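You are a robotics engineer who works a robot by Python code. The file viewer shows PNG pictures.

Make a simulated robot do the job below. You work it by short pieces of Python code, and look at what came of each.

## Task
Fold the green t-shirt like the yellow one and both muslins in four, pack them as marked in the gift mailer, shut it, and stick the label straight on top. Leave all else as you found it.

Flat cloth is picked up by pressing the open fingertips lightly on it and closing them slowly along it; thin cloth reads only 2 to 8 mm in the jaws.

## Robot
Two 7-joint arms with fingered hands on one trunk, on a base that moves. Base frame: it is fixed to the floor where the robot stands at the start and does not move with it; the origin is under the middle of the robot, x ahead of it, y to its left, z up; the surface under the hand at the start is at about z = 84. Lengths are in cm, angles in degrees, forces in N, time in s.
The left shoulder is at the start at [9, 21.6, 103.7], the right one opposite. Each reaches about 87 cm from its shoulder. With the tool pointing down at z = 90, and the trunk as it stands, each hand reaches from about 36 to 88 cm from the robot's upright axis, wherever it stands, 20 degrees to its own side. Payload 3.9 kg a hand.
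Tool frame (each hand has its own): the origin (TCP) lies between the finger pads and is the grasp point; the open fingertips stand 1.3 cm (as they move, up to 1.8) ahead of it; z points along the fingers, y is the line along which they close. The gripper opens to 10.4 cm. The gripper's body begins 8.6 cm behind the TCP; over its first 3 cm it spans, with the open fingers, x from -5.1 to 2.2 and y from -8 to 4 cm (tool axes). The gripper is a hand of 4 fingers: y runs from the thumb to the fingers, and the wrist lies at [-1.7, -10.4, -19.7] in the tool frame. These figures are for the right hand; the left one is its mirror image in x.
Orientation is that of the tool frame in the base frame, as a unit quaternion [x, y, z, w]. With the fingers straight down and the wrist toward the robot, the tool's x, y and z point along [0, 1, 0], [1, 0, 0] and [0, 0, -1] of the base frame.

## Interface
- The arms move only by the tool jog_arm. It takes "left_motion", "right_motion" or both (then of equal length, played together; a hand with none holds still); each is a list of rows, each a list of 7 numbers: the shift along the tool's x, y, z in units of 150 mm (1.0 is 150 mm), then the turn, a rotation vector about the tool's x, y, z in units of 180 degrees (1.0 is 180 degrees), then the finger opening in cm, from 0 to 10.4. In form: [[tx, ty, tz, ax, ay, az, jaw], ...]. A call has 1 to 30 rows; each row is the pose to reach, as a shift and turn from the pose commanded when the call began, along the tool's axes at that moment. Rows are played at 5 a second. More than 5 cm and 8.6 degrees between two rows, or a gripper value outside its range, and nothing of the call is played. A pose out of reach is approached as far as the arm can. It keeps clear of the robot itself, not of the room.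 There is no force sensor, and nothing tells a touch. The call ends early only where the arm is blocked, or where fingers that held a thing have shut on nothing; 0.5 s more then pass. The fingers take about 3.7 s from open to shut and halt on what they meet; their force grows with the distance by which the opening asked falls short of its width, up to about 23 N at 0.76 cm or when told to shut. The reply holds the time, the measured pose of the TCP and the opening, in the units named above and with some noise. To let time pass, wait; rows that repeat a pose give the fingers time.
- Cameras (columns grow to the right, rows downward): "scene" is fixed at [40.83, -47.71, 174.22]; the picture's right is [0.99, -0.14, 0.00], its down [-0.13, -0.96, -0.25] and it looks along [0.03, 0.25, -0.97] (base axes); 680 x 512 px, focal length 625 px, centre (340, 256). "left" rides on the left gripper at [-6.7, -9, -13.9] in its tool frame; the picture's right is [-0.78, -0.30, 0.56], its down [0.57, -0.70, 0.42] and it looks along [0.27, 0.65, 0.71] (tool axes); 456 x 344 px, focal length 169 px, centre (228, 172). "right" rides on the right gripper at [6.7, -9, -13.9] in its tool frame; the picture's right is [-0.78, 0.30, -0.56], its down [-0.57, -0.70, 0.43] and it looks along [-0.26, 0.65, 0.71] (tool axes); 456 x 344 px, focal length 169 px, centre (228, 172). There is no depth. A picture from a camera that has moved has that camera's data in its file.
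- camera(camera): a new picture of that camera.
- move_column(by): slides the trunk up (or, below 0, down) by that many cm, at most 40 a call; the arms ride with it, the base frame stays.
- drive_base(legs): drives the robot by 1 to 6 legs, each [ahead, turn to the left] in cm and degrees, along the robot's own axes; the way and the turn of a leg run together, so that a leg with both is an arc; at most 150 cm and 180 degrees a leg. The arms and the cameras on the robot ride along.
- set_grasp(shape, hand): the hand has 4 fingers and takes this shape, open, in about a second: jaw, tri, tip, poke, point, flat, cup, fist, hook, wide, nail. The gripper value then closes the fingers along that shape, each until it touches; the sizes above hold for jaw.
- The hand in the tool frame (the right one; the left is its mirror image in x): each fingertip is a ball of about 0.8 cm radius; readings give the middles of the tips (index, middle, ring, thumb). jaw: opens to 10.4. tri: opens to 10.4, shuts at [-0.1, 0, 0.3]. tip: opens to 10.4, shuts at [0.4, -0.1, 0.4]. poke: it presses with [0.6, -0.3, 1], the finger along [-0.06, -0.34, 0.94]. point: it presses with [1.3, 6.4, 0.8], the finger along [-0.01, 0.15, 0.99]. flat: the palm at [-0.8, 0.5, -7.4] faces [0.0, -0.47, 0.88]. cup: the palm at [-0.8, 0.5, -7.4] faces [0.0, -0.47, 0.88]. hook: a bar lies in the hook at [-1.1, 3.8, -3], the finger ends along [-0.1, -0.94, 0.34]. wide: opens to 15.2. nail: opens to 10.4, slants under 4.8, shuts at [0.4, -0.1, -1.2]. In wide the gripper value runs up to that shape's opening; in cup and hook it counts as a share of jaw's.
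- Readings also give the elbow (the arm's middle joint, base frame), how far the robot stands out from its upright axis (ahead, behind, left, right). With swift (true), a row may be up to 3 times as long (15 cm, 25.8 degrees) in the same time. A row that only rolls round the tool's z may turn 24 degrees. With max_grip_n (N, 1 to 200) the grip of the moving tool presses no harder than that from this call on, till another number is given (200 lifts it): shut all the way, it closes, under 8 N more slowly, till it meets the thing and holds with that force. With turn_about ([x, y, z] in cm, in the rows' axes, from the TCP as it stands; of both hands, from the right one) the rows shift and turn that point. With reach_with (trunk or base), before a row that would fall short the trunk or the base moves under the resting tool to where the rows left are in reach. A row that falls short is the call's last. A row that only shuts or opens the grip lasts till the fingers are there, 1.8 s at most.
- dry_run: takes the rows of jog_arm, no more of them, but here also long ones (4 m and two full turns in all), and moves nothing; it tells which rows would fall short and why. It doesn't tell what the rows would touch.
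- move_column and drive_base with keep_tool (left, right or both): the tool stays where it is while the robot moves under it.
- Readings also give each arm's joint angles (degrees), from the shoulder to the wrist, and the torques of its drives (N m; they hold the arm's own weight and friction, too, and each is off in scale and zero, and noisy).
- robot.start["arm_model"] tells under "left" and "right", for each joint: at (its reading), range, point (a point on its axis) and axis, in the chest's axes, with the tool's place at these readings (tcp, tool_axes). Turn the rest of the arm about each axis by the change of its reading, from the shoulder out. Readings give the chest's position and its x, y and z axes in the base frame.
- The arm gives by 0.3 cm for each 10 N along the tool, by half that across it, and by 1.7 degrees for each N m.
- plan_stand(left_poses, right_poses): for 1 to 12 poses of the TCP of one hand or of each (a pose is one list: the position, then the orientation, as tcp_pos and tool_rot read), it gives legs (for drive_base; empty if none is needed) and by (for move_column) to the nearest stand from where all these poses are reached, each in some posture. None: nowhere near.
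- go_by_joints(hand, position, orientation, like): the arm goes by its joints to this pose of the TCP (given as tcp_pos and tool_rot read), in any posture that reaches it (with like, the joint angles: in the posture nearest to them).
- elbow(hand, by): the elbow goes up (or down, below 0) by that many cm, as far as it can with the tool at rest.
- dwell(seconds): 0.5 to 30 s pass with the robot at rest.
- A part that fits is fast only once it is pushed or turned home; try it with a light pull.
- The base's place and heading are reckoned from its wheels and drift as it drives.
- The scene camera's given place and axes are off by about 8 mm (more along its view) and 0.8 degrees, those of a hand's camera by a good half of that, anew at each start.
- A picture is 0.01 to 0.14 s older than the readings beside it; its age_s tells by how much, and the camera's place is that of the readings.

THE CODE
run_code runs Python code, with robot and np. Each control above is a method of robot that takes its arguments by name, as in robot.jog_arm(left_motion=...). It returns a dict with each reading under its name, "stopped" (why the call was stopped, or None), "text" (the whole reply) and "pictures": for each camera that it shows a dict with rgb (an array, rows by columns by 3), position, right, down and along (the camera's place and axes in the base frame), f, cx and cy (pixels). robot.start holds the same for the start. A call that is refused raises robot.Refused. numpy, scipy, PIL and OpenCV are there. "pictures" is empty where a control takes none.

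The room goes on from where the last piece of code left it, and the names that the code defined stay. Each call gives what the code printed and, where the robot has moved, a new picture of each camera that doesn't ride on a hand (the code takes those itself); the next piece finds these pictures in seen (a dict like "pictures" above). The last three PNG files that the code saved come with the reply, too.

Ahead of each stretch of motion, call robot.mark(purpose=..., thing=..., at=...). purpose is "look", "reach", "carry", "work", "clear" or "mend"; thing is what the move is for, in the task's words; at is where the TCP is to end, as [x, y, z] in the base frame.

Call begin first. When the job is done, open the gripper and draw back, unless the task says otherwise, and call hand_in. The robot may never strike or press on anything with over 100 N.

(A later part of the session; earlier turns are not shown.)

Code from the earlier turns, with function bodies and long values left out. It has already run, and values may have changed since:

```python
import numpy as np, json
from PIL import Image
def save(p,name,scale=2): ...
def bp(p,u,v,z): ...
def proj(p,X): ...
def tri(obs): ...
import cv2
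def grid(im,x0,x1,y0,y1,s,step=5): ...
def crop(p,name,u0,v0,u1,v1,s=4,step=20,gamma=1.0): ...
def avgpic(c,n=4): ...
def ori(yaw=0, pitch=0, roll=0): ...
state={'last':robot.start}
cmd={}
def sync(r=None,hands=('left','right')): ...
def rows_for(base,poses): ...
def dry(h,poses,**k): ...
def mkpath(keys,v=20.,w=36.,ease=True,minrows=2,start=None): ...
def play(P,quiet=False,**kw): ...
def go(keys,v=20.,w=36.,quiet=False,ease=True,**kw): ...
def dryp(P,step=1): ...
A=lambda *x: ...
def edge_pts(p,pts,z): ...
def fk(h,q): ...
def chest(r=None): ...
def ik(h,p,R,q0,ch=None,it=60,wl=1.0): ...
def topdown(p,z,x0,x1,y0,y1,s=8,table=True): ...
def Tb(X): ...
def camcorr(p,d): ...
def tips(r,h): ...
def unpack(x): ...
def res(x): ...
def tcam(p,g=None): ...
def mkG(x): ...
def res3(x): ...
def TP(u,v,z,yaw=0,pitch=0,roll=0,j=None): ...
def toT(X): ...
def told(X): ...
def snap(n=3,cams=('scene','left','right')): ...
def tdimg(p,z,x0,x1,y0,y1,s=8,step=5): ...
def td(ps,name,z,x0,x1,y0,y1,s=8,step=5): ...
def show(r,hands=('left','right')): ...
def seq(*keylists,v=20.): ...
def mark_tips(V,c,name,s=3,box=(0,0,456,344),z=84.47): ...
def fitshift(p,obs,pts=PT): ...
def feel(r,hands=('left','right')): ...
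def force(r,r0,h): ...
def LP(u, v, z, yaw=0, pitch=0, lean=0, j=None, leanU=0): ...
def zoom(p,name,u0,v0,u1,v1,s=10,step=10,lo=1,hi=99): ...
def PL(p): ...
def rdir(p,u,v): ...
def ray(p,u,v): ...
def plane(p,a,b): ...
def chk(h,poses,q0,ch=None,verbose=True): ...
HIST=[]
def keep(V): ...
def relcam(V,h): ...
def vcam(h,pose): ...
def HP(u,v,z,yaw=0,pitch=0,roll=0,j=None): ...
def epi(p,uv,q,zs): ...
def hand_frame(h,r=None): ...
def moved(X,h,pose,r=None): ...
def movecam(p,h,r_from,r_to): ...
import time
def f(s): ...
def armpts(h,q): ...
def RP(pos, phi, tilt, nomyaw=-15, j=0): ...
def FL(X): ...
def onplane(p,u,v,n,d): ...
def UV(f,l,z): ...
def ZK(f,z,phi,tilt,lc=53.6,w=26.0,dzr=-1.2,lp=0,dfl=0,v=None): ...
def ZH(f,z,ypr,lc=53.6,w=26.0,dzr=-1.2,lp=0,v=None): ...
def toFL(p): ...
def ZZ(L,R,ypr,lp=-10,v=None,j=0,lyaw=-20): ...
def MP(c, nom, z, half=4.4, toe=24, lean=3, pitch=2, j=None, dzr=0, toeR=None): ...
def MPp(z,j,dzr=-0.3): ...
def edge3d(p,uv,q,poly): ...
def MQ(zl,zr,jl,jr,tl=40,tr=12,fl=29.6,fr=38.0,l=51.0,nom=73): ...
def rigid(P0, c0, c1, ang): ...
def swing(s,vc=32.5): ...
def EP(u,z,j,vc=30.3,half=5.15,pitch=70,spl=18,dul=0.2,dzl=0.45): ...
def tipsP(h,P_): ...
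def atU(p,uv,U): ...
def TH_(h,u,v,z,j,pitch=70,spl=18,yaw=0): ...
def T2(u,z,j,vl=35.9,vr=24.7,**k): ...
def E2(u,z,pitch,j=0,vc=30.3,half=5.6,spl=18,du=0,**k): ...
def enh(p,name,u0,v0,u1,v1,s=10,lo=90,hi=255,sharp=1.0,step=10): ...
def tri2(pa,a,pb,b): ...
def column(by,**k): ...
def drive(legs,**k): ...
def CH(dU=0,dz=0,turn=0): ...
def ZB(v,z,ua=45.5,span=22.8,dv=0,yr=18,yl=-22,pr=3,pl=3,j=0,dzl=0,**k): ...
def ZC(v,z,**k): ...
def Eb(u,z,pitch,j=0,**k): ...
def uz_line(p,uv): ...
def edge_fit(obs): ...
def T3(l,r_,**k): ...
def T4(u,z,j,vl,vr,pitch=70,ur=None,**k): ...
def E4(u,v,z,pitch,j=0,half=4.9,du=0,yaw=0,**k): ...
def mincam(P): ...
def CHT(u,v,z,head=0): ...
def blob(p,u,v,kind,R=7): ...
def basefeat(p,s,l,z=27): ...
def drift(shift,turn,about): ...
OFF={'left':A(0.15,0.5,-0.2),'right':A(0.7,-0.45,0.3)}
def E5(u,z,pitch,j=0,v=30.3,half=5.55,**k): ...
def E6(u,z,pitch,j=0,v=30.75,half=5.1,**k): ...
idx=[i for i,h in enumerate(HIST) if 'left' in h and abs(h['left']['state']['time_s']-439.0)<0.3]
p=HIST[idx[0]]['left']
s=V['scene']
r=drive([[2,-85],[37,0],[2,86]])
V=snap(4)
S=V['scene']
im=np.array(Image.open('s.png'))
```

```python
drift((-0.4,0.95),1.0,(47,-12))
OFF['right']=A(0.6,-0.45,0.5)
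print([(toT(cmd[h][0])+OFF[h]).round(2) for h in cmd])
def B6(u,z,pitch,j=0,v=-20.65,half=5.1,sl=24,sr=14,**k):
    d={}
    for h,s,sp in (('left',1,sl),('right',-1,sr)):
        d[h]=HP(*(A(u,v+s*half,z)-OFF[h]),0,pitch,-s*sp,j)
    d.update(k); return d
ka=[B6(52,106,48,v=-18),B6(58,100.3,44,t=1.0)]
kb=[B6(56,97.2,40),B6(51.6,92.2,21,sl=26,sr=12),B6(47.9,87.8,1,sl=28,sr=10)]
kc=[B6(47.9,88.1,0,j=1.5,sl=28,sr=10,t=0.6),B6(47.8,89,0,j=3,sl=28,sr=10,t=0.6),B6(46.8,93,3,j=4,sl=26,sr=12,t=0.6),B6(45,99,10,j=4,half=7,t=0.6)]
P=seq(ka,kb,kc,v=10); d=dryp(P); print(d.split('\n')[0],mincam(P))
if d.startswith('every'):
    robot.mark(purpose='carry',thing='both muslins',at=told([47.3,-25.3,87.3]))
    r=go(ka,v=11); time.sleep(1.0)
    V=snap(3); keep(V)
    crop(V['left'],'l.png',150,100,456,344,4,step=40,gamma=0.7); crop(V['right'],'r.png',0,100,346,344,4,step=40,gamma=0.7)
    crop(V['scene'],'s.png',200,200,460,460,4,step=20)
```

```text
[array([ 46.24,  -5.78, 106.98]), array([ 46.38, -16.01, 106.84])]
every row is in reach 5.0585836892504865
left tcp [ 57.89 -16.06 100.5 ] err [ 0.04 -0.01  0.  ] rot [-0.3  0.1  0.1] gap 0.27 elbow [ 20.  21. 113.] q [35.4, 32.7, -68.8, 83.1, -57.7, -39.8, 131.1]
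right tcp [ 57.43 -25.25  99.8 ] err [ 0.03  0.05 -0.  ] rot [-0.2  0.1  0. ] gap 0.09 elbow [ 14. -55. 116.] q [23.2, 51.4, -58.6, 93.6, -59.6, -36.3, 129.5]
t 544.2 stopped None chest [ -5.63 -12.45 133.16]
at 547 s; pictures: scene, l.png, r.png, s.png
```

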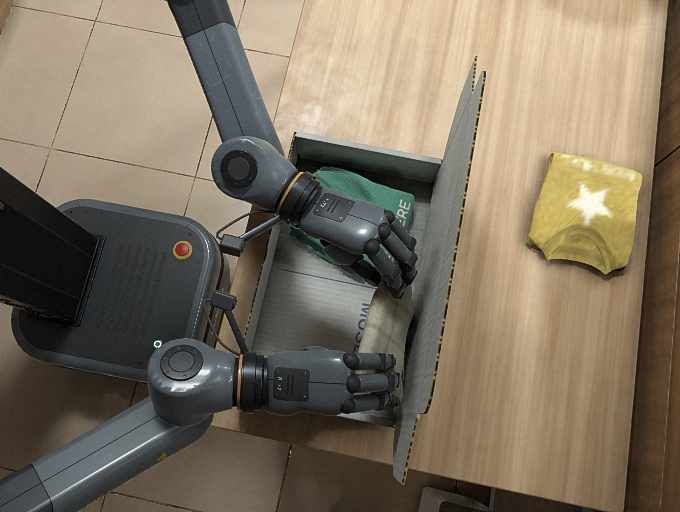

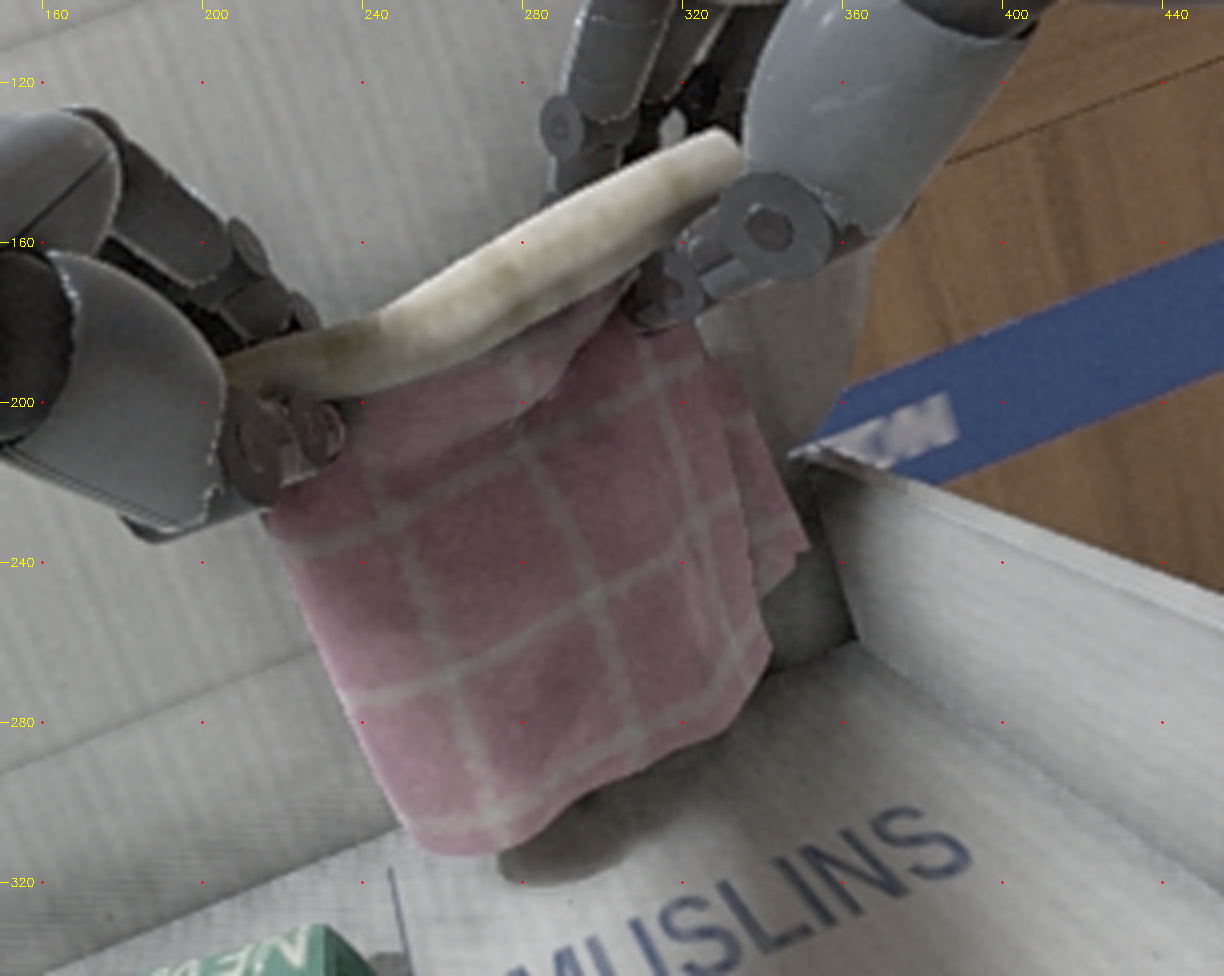

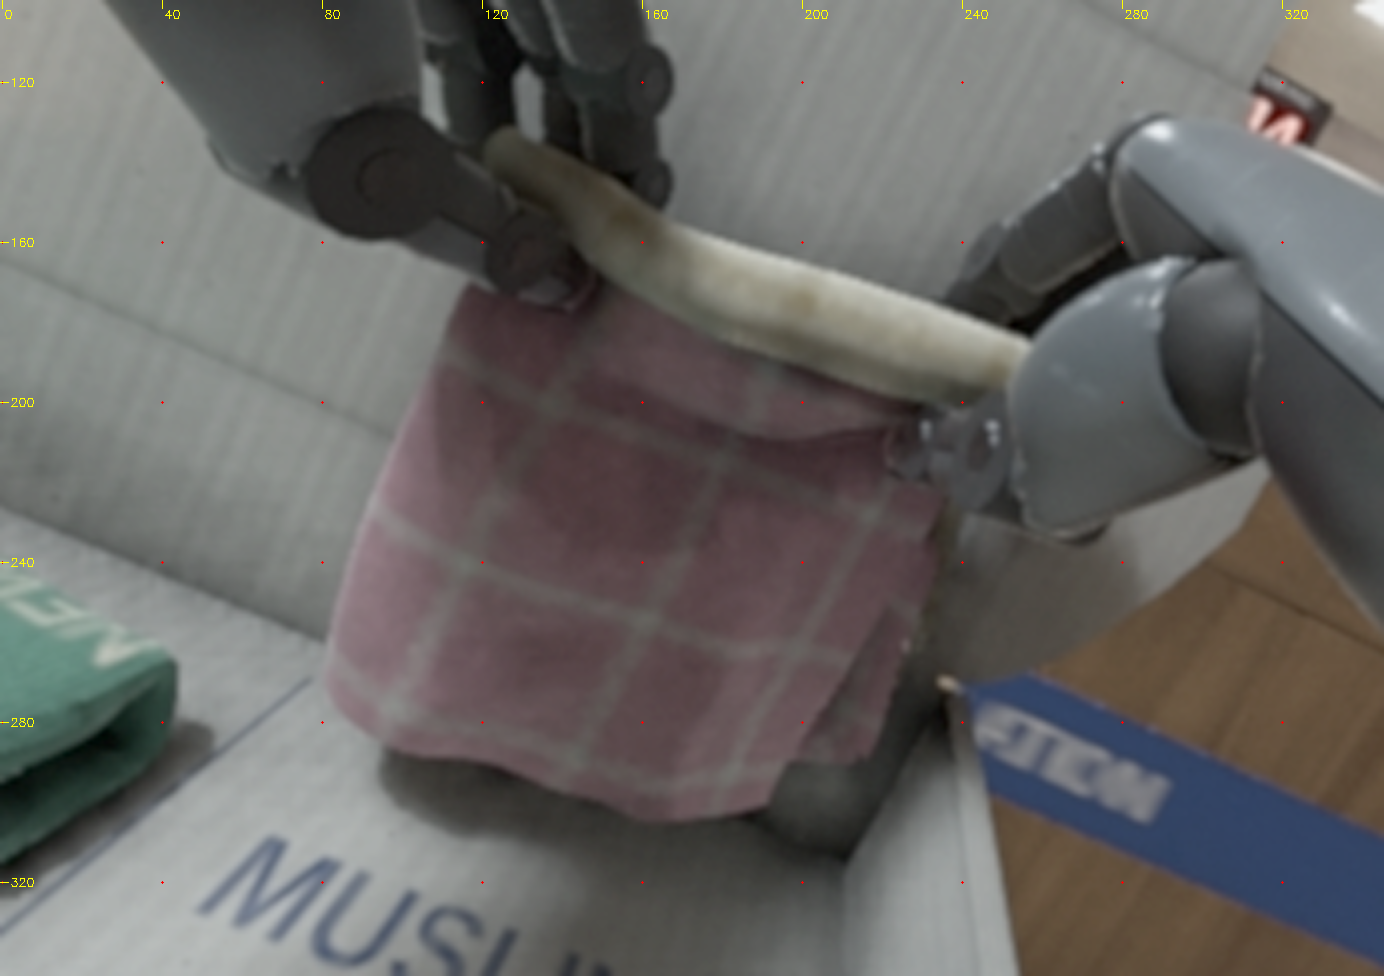

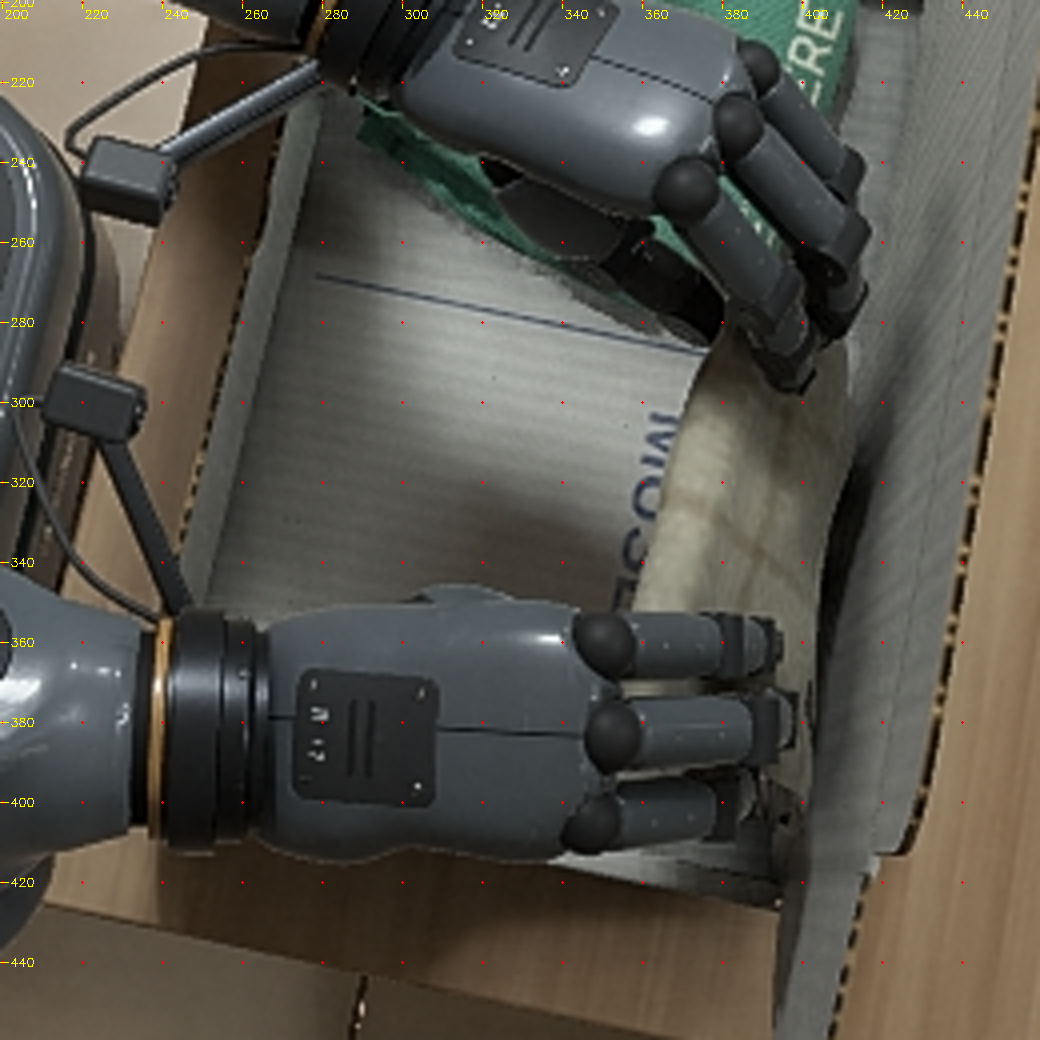

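```python
print(kb); print(kc)
import inspect
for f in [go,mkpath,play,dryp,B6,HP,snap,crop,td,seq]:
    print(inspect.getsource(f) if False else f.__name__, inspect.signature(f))
V=snap('now',['scene','left','right'])
```

```text
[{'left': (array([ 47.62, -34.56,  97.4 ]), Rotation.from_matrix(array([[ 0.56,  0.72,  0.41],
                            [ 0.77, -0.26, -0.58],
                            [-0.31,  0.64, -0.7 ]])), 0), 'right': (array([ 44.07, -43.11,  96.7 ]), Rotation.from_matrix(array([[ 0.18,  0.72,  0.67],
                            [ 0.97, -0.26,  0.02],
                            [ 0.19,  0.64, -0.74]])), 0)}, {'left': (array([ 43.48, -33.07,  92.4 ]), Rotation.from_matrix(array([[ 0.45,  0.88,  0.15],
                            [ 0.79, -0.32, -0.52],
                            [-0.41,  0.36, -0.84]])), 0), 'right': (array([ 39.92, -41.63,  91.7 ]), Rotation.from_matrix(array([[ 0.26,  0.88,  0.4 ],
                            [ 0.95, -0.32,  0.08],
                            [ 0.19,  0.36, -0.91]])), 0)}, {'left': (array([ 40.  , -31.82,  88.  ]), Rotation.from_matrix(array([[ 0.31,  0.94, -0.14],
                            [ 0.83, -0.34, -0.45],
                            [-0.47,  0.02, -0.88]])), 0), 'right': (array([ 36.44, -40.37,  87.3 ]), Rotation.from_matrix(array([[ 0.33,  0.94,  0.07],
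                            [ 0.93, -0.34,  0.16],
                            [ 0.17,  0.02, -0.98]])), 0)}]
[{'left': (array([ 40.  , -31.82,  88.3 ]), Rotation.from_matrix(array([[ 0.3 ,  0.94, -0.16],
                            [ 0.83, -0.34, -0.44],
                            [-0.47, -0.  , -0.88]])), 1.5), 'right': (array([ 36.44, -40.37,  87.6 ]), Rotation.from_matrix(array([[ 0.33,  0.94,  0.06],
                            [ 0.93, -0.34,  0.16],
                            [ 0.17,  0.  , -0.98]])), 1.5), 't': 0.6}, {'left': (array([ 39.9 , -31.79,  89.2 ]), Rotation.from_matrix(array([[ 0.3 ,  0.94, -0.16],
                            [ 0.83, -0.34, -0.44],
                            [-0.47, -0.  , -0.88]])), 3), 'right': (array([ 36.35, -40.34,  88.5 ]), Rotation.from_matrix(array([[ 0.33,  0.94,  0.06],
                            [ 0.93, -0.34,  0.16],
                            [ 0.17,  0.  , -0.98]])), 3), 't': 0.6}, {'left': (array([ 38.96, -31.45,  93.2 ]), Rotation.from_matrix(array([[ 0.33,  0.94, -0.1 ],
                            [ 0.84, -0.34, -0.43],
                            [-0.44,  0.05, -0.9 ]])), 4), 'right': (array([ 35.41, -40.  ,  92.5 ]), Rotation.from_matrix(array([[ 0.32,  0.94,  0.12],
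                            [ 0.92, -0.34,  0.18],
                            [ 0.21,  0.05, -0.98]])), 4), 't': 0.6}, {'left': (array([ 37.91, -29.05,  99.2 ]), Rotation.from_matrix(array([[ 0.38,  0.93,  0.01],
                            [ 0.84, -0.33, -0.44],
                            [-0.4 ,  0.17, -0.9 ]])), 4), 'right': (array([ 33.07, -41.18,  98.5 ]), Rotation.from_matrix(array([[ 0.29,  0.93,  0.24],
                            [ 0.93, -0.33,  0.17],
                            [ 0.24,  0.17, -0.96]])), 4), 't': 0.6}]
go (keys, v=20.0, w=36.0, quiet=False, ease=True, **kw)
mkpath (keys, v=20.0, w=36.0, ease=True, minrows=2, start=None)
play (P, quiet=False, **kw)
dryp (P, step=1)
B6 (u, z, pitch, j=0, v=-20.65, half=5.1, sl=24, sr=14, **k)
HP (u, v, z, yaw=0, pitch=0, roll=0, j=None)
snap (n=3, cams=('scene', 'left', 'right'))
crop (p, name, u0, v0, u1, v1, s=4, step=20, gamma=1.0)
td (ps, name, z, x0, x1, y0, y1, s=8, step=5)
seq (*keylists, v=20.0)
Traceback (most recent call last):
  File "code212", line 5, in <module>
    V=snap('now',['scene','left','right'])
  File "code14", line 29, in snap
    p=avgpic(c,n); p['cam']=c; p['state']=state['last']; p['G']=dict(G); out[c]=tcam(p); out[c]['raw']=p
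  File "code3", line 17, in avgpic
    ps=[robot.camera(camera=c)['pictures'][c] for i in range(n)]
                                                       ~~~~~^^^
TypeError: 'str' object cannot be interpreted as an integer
at 547 s; pictures: none, as the robot has not moved
```

```python
V=snap(3)
from PIL import Image
for c in V:
    Image.fromarray(np.clip(V[c]['rgb'],0,255).astype(np.uint8)).resize((V[c]['rgb'].shape[1]*2,V[c]['rgb'].shape[0]*2)).save(f'{c}.png')
```

```text
at 547 s; pictures: scene.png, left.png, right.png
```

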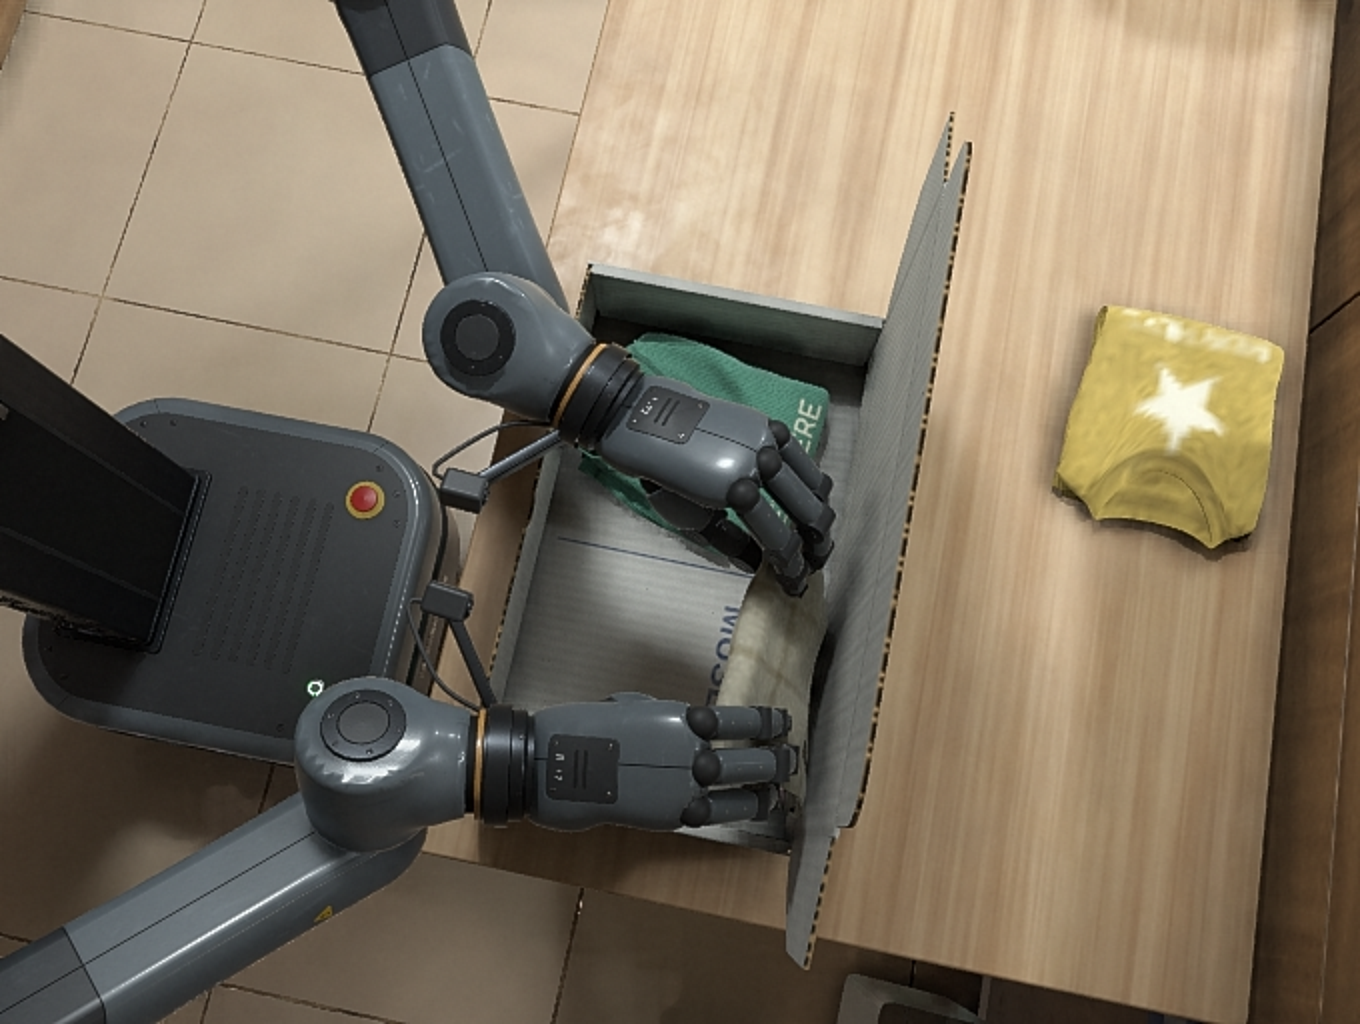

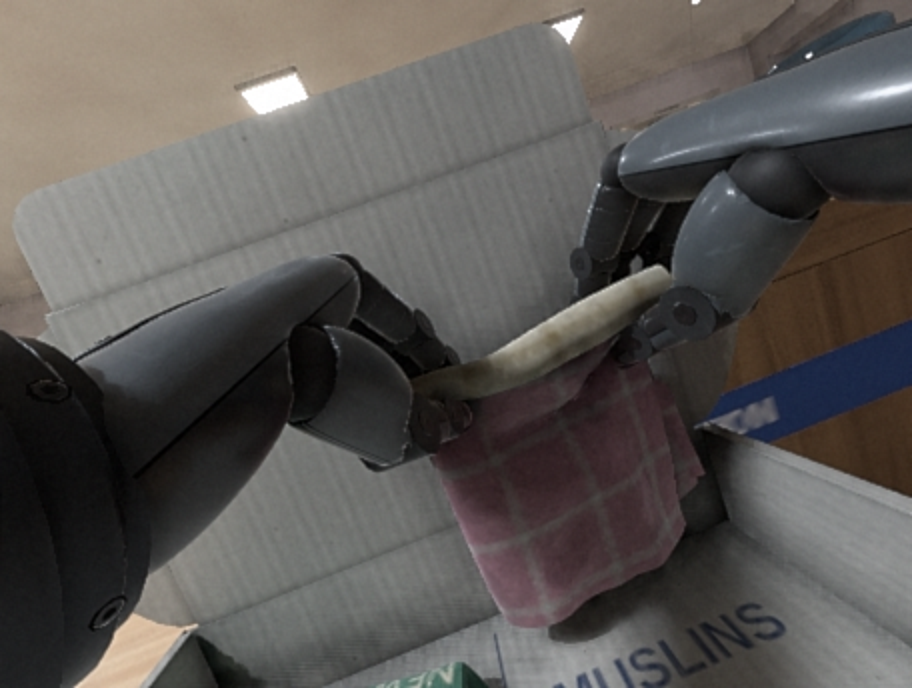

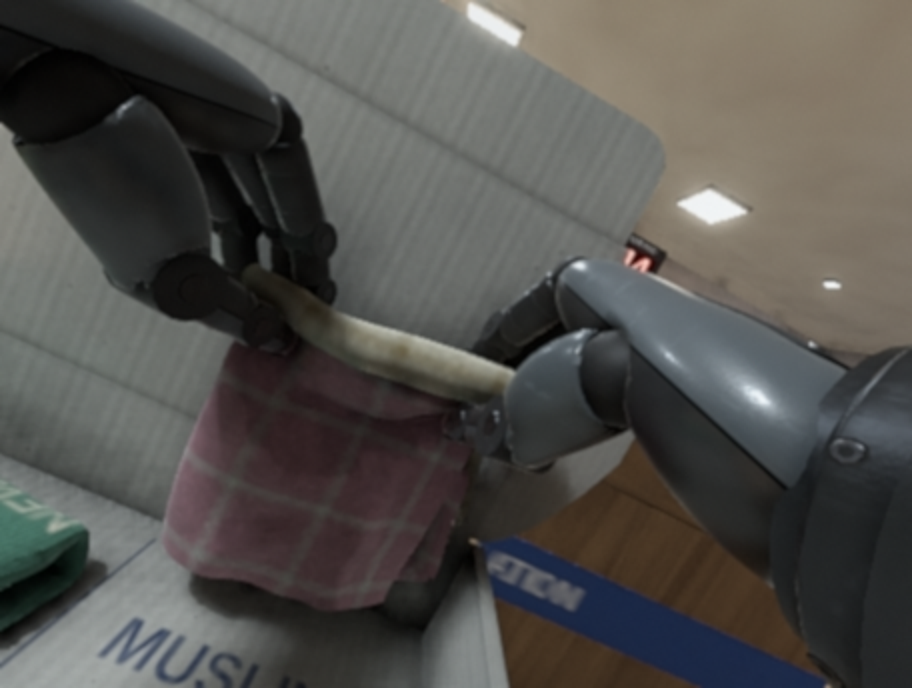

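```python
robot.mark(purpose='carry',thing='both folded muslins',at=[38.2,-36.1,87.6])
r=go(kb,v=9)
def save(V,s=2,cams=None):
    for c in (cams or V):
        Image.fromarray(np.clip(V[c]['rgb'],0,255).astype(np.uint8)).resize((V[c]['rgb'].shape[1]*s,V[c]['rgb'].shape[0]*s),Image.BICUBIC).save(f'{c}.png')
V=snap(3); keep(V); save(V)
```

```text
left tcp [ 47.76 -16.07  88.02] err [ 0.01 -0.02  0.02] rot [-0.2  0.2 -0.2] gap 0.27 elbow [ 20.  23. 115.] q [38.4, 37.6, -80.2, 94.8, 0.2, -39.5, 110.2]
right tcp [ 47.28 -25.36  87.33] err [-0.02 -0.06  0.03] rot [-0.   0.1  0. ] gap 0.09 elbow [ 17. -56. 120.] q [34.4, 56.8, -77.5, 106.1, 6.3, -45.2, 94.6]
t 549.8 stopped None chest [ -5.64 -12.45 133.17]
at 550 s; pictures: scene, scene.png, left.png, right.png
```

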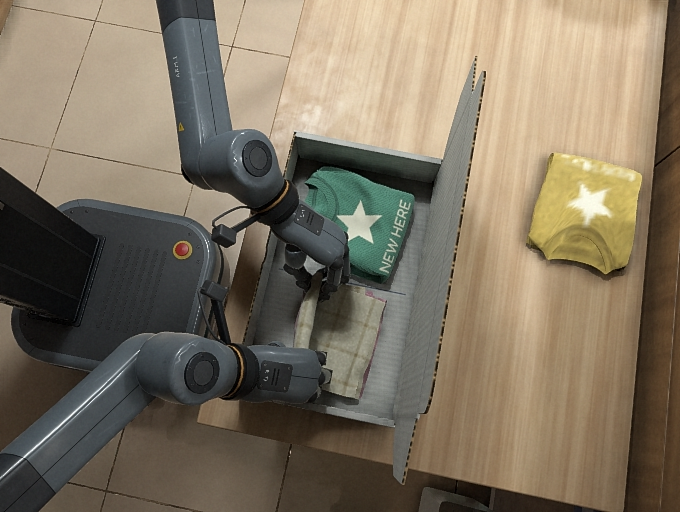

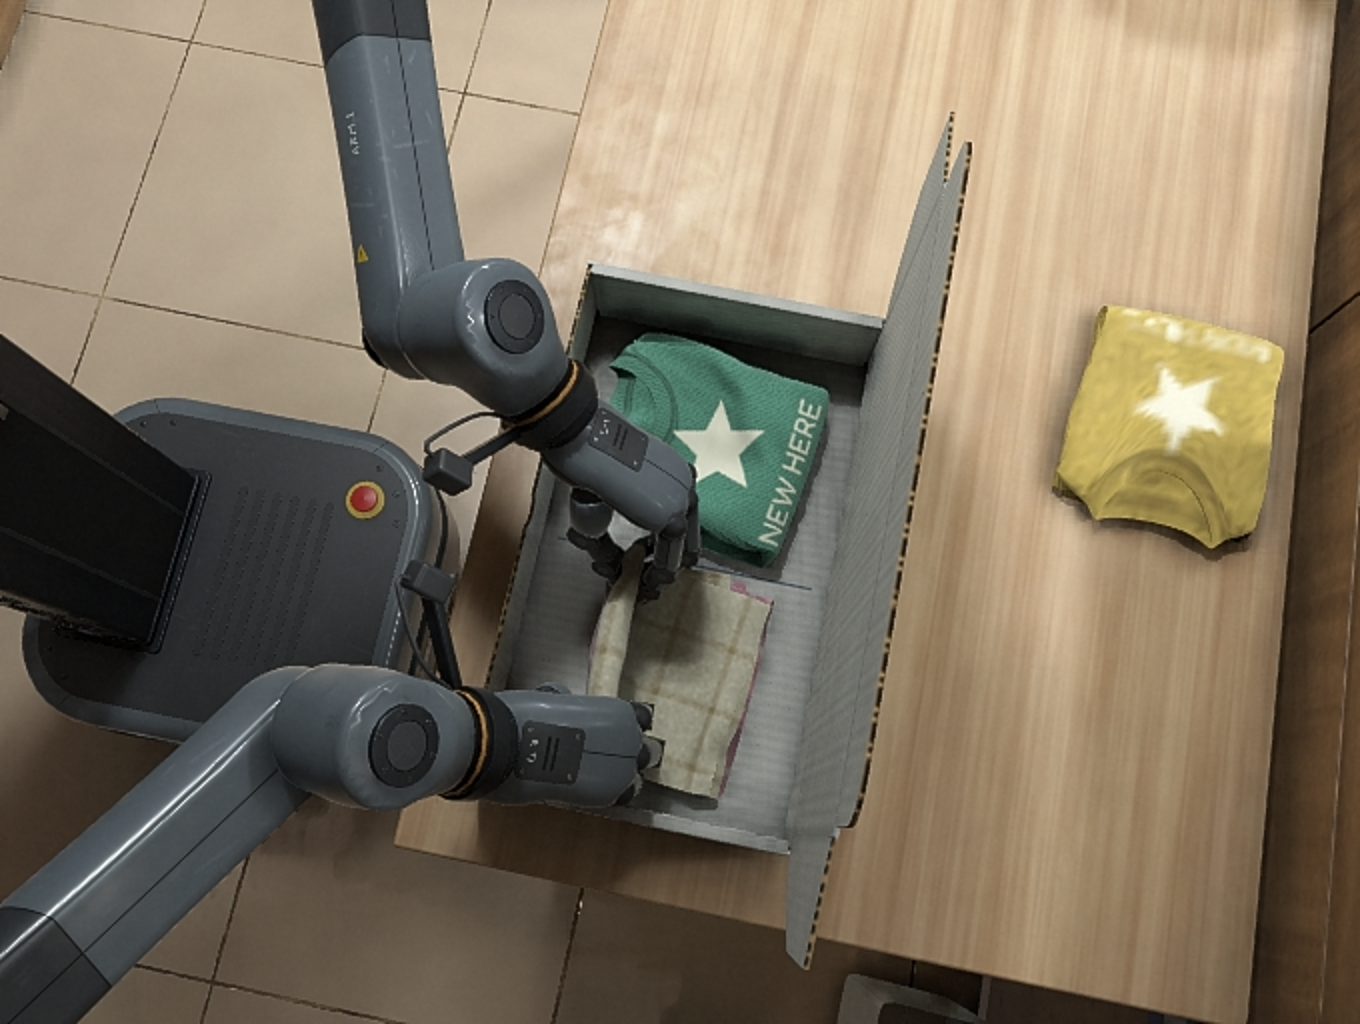

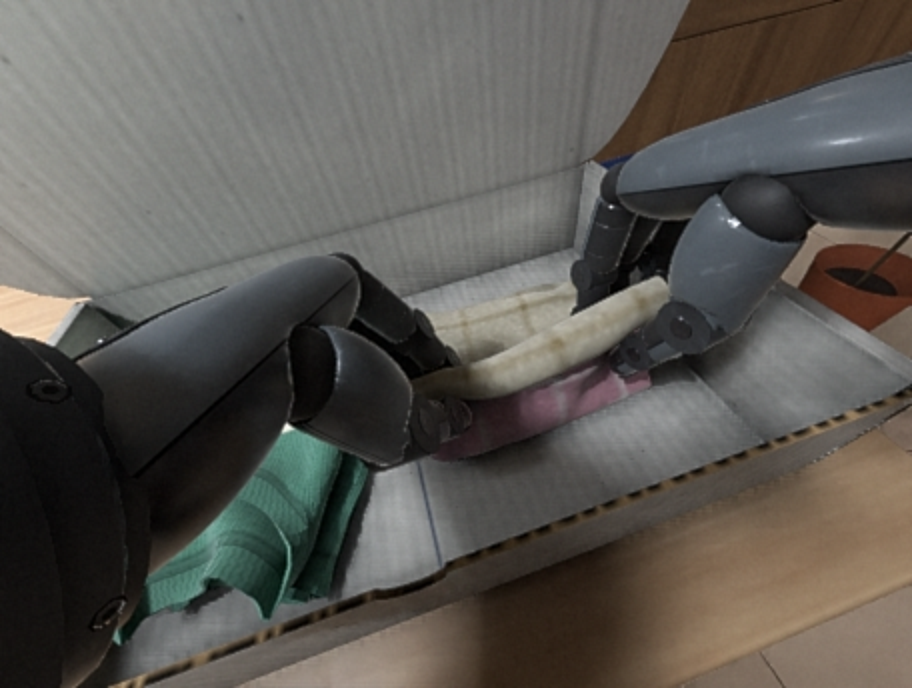

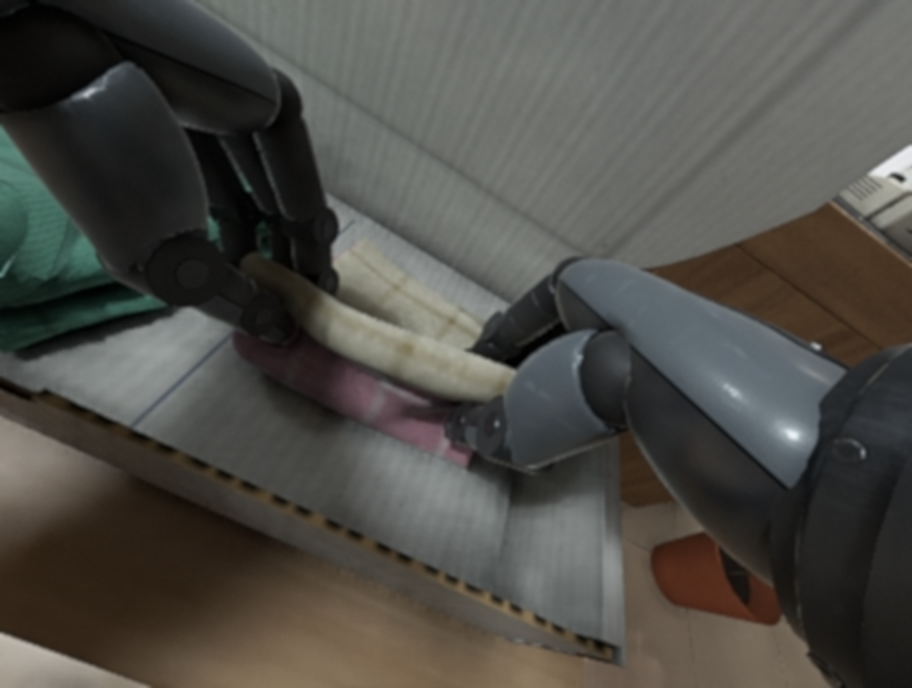

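```python
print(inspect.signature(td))
td([V['scene']],'td.png',85.3,36,66,-36,10,s=22,step=5)
crop(V['left'],'cl.png',180,110,380,270,s=6,step=20,gamma=0.8)
crop(V['right'],'cr.png',90,100,320,280,s=5,step=20,gamma=0.8)
print(tips(r,'left')); print(tips(r,'right'))
```

```text
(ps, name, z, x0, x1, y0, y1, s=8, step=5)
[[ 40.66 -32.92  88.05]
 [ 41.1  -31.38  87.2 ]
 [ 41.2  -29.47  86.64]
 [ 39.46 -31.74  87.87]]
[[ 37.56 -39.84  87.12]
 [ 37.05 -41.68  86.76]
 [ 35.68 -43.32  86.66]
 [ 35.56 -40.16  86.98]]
at 550 s; pictures: td.png, cl.png, cr.png
```

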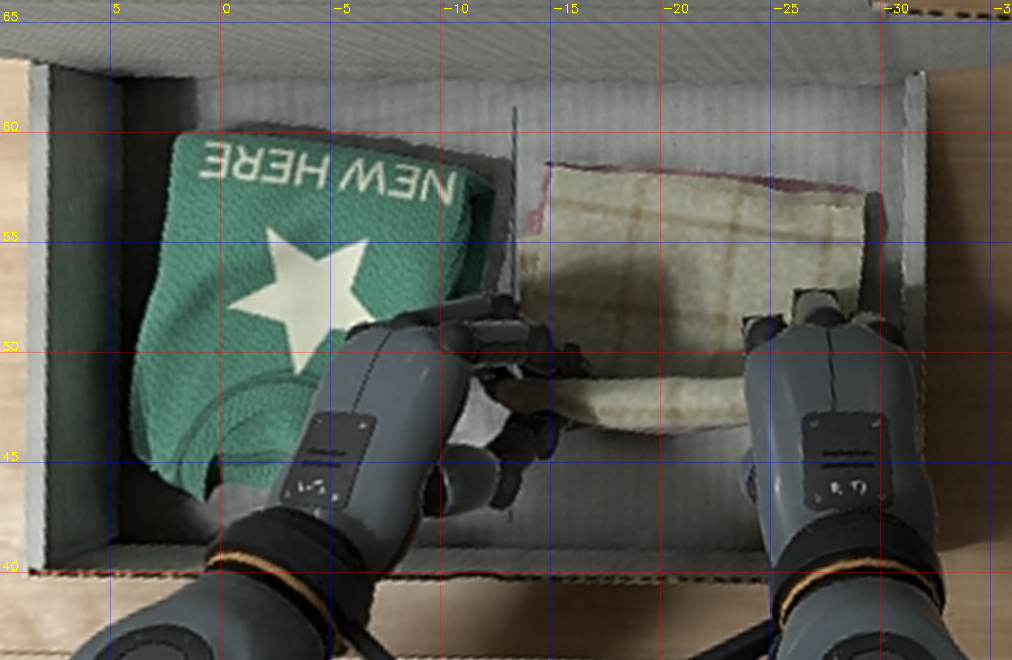

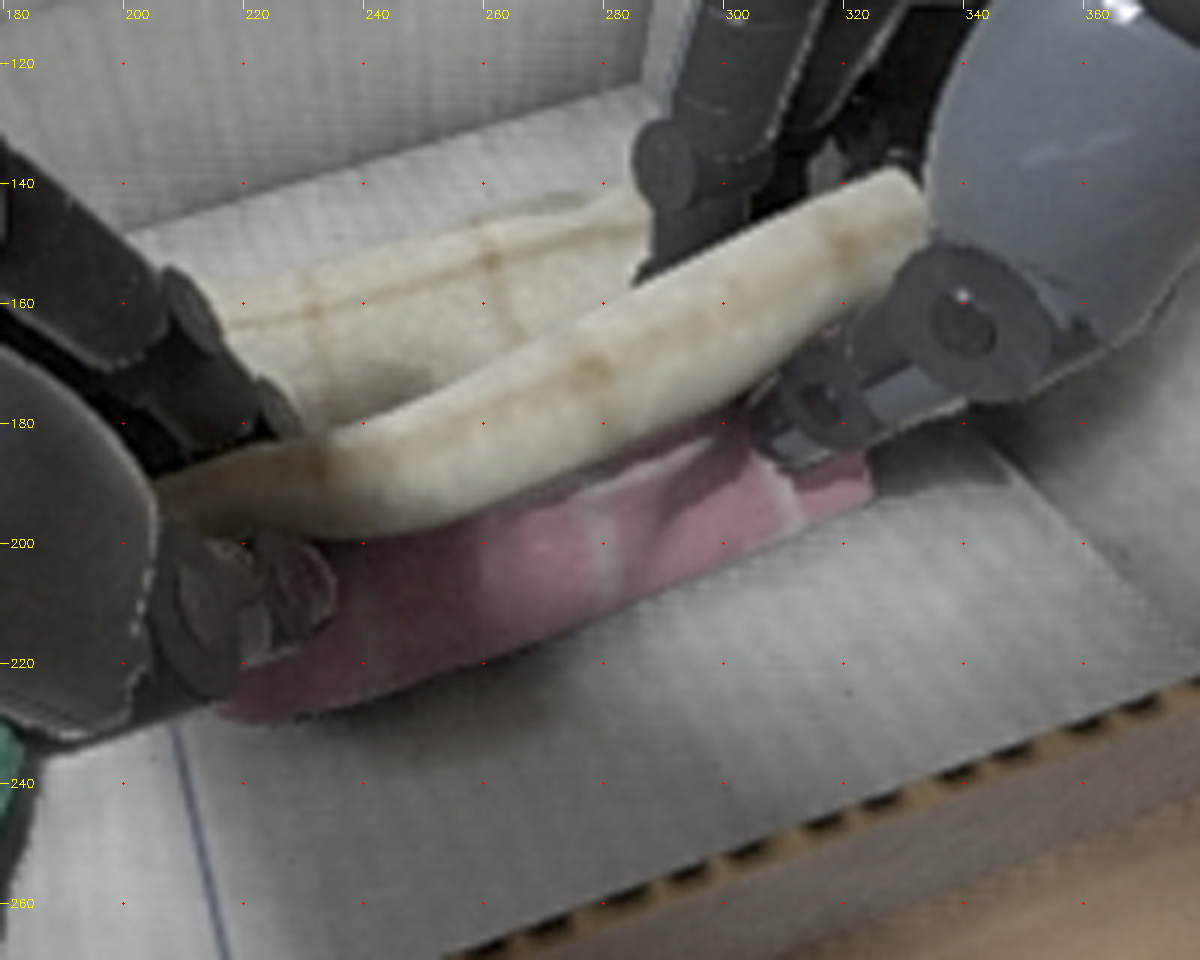

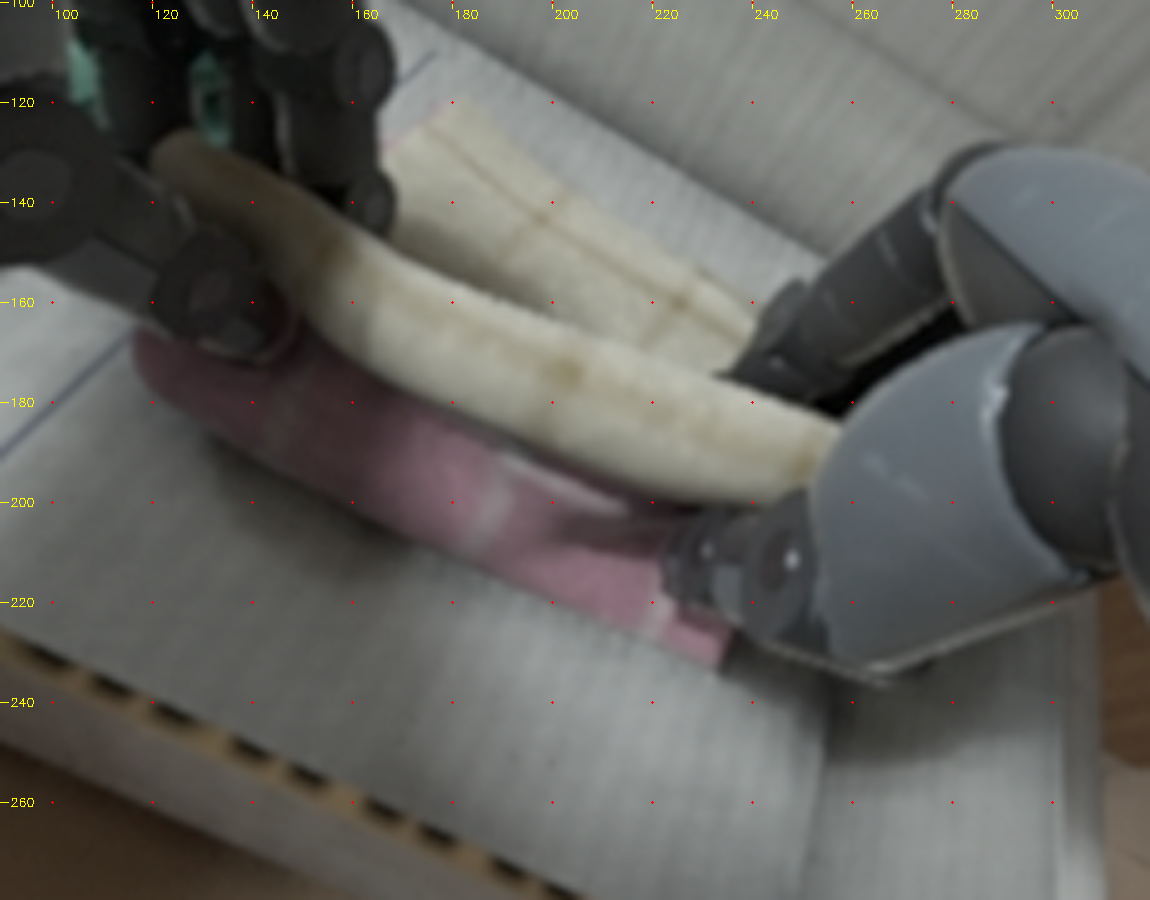

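```python
S=dict(sl=28,sr=10)
k1=[B6(45.9,87.8,-6,j=0,**S)]
kc=[B6(45.7,88.3,-6,j=1.8,t=0.6,**S),B6(45.0,90,-6,j=2.4,t=0.6,**S),B6(43.8,93,-3,j=3,t=0.6,**S),B6(43,100,8,j=4,half=7,t=0.8)]
P=seq(k1,kc,v=8)
print(dryp(P)[:200]); print(mincam(P))
robot.mark(purpose='carry',thing='both folded muslins',at=[36.3,-35.4,87.6])
r=go(k1,v=6)
robot.mark(purpose='clear',thing='both folded muslins',at=[33.6,-34.4,100])
r=go(kc,v=12)
V=snap(3); keep(V); save(V,cams=['left','right'])
td([V['scene']],'td.png',85.3,36,66,-36,10,s=22,step=5)
```

```text
every row is in reach
left fingertips at the last pose, as now bent (base frame): [[36.6, -29.6, 100.3], [37.2, -28.0, 99.6], [37.3, -26.0, 99.1], [35.4, -28.2, 100.1]]
right fingertips at the last po
5.042309112077018
left tcp [ 45.77 -16.07  88.01] err [ 0.02 -0.02  0.01] rot [ 0.1 -0.1  0.2] gap 0.15 elbow [ 21.  24. 116.] q [41.2, 39.5, -81.9, 98.8, 11.6, -41.3, 106.9]
right tcp [ 45.32 -25.28  87.33] err [0.02 0.02 0.03] rot [ 0.  -0.2  0.1] gap 0.1 elbow [ 18. -56. 121.] q [37.3, 58.3, -78.9, 109.4, 17.5, -48.1, 90.1]
t 550.8 stopped None chest [ -5.62 -12.45 133.17]
left tcp [ 42.87 -14.19 100.27] err [ 0.02 -0.04  0.07] rot [-0.2  0.1  0.2] gap 3.89 elbow [ 20.  28. 120.] q [42.1, 51.2, -80.0, 123.7, -1.3, -58.7, 109.8]
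right tcp [ 42.37 -27.21  99.47] err [-0.03 -0.01 -0.03] rot [-0.2  0.1  0. ] gap 4.01 elbow [ 11. -61. 127.] q [29.4, 77.7, -71.0, 132.4, 0.1, -47.7, 102.1]
t 554.5 stopped None chest [ -5.63 -12.46 133.14]
at 555 s; pictures: scene, left.png, right.png, td.png
```

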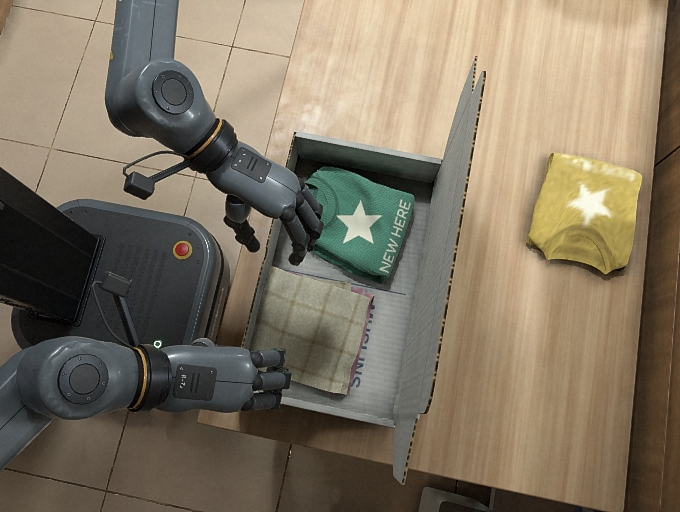

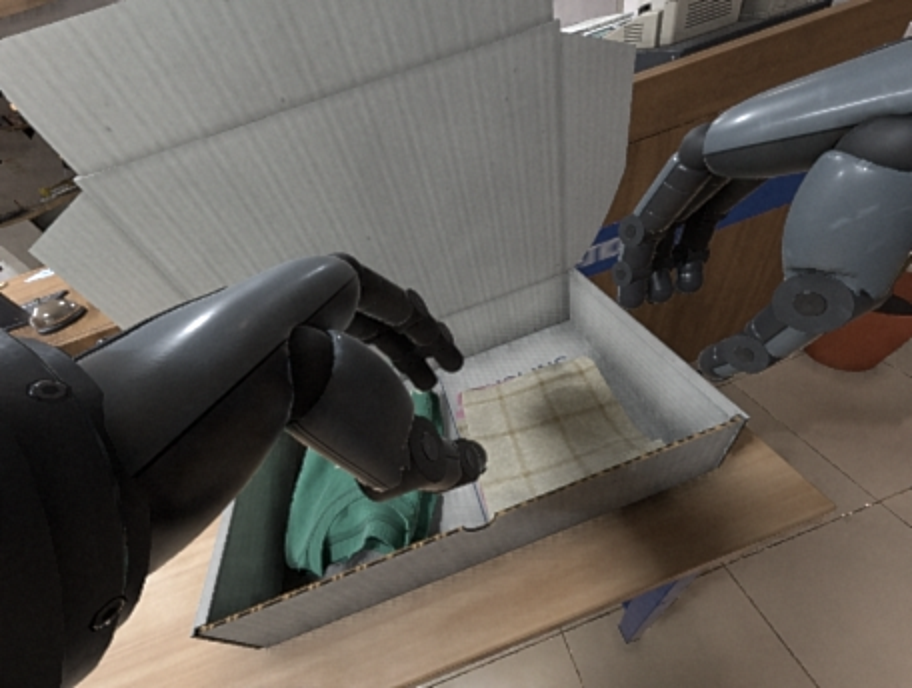

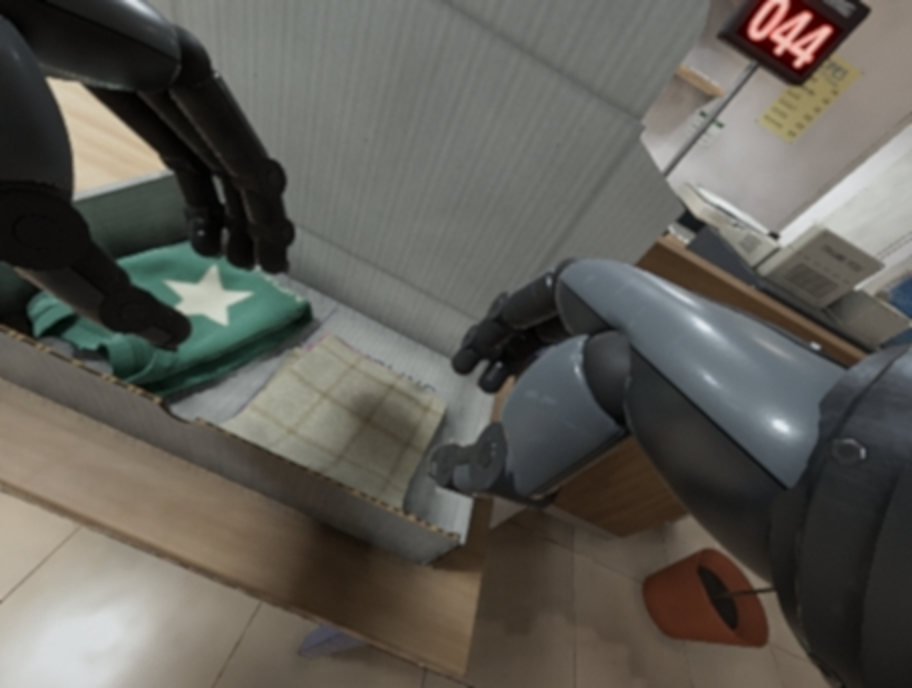

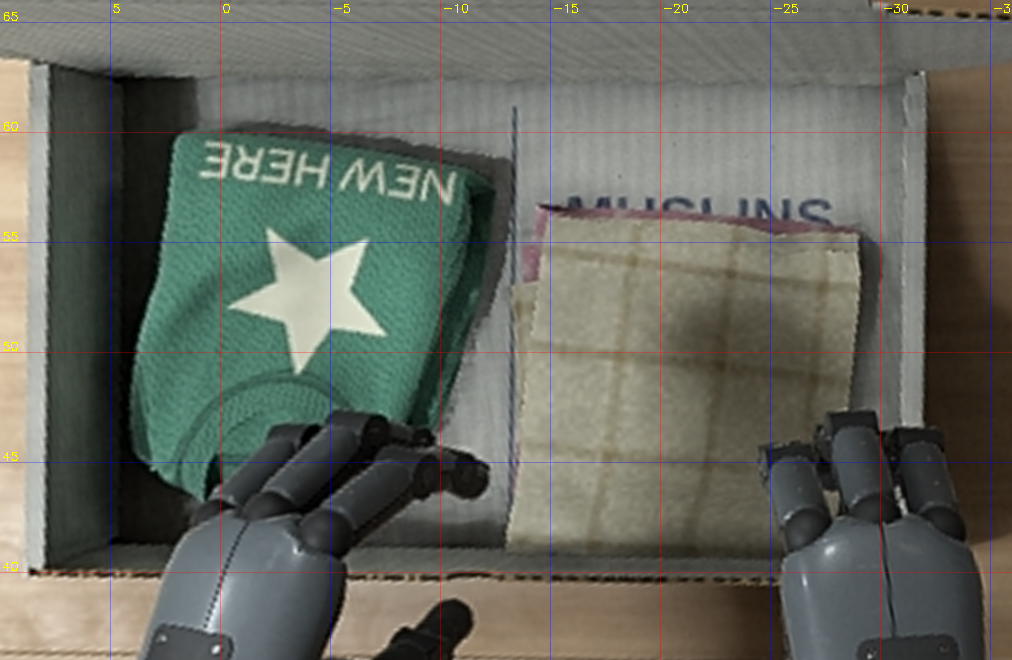

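```python
print(len(HIST)); 
for i in range(len(HIST)-12,len(HIST)):
    h=HIST[i]; print(i,type(h), list(h.keys())[:12] if isinstance(h,dict) else None)
print(V['scene'].keys())
crop(V['scene'],'s1.png',420,40,520,200,s=6,step=10)
crop(V['scene'],'s2.png',360,360,460,500,s=7,step=10)
crop(V['scene'],'s3.png',225,230,330,400,s=6,step=10,gamma=0.7)
```

```text
87
75 <class 'dict'> ['scene', 'left', 'right']
76 <class 'dict'> ['scene', 'left', 'right']
77 <class 'dict'> ['scene', 'left', 'right']
78 <class 'dict'> ['scene', 'left', 'right']
79 <class 'dict'> ['scene', 'left', 'right']
80 <class 'dict'> ['scene', 'left', 'right']
81 <class 'dict'> ['scene', 'left', 'right']
82 <class 'dict'> ['scene', 'left', 'right']
83 <class 'dict'> ['scene', 'left', 'right']
84 <class 'dict'> ['scene', 'left', 'right']
85 <class 'dict'> ['scene', 'left', 'right']
86 <class 'dict'> ['scene', 'left', 'right']
dict_keys(['position', 'right', 'down', 'along', 'f', 'cx', 'cy', 'age_s', 'rgb', 'cam', 'state', 'G', 'raw'])
at 555 s; pictures: s1.png, s2.png, s3.png
```

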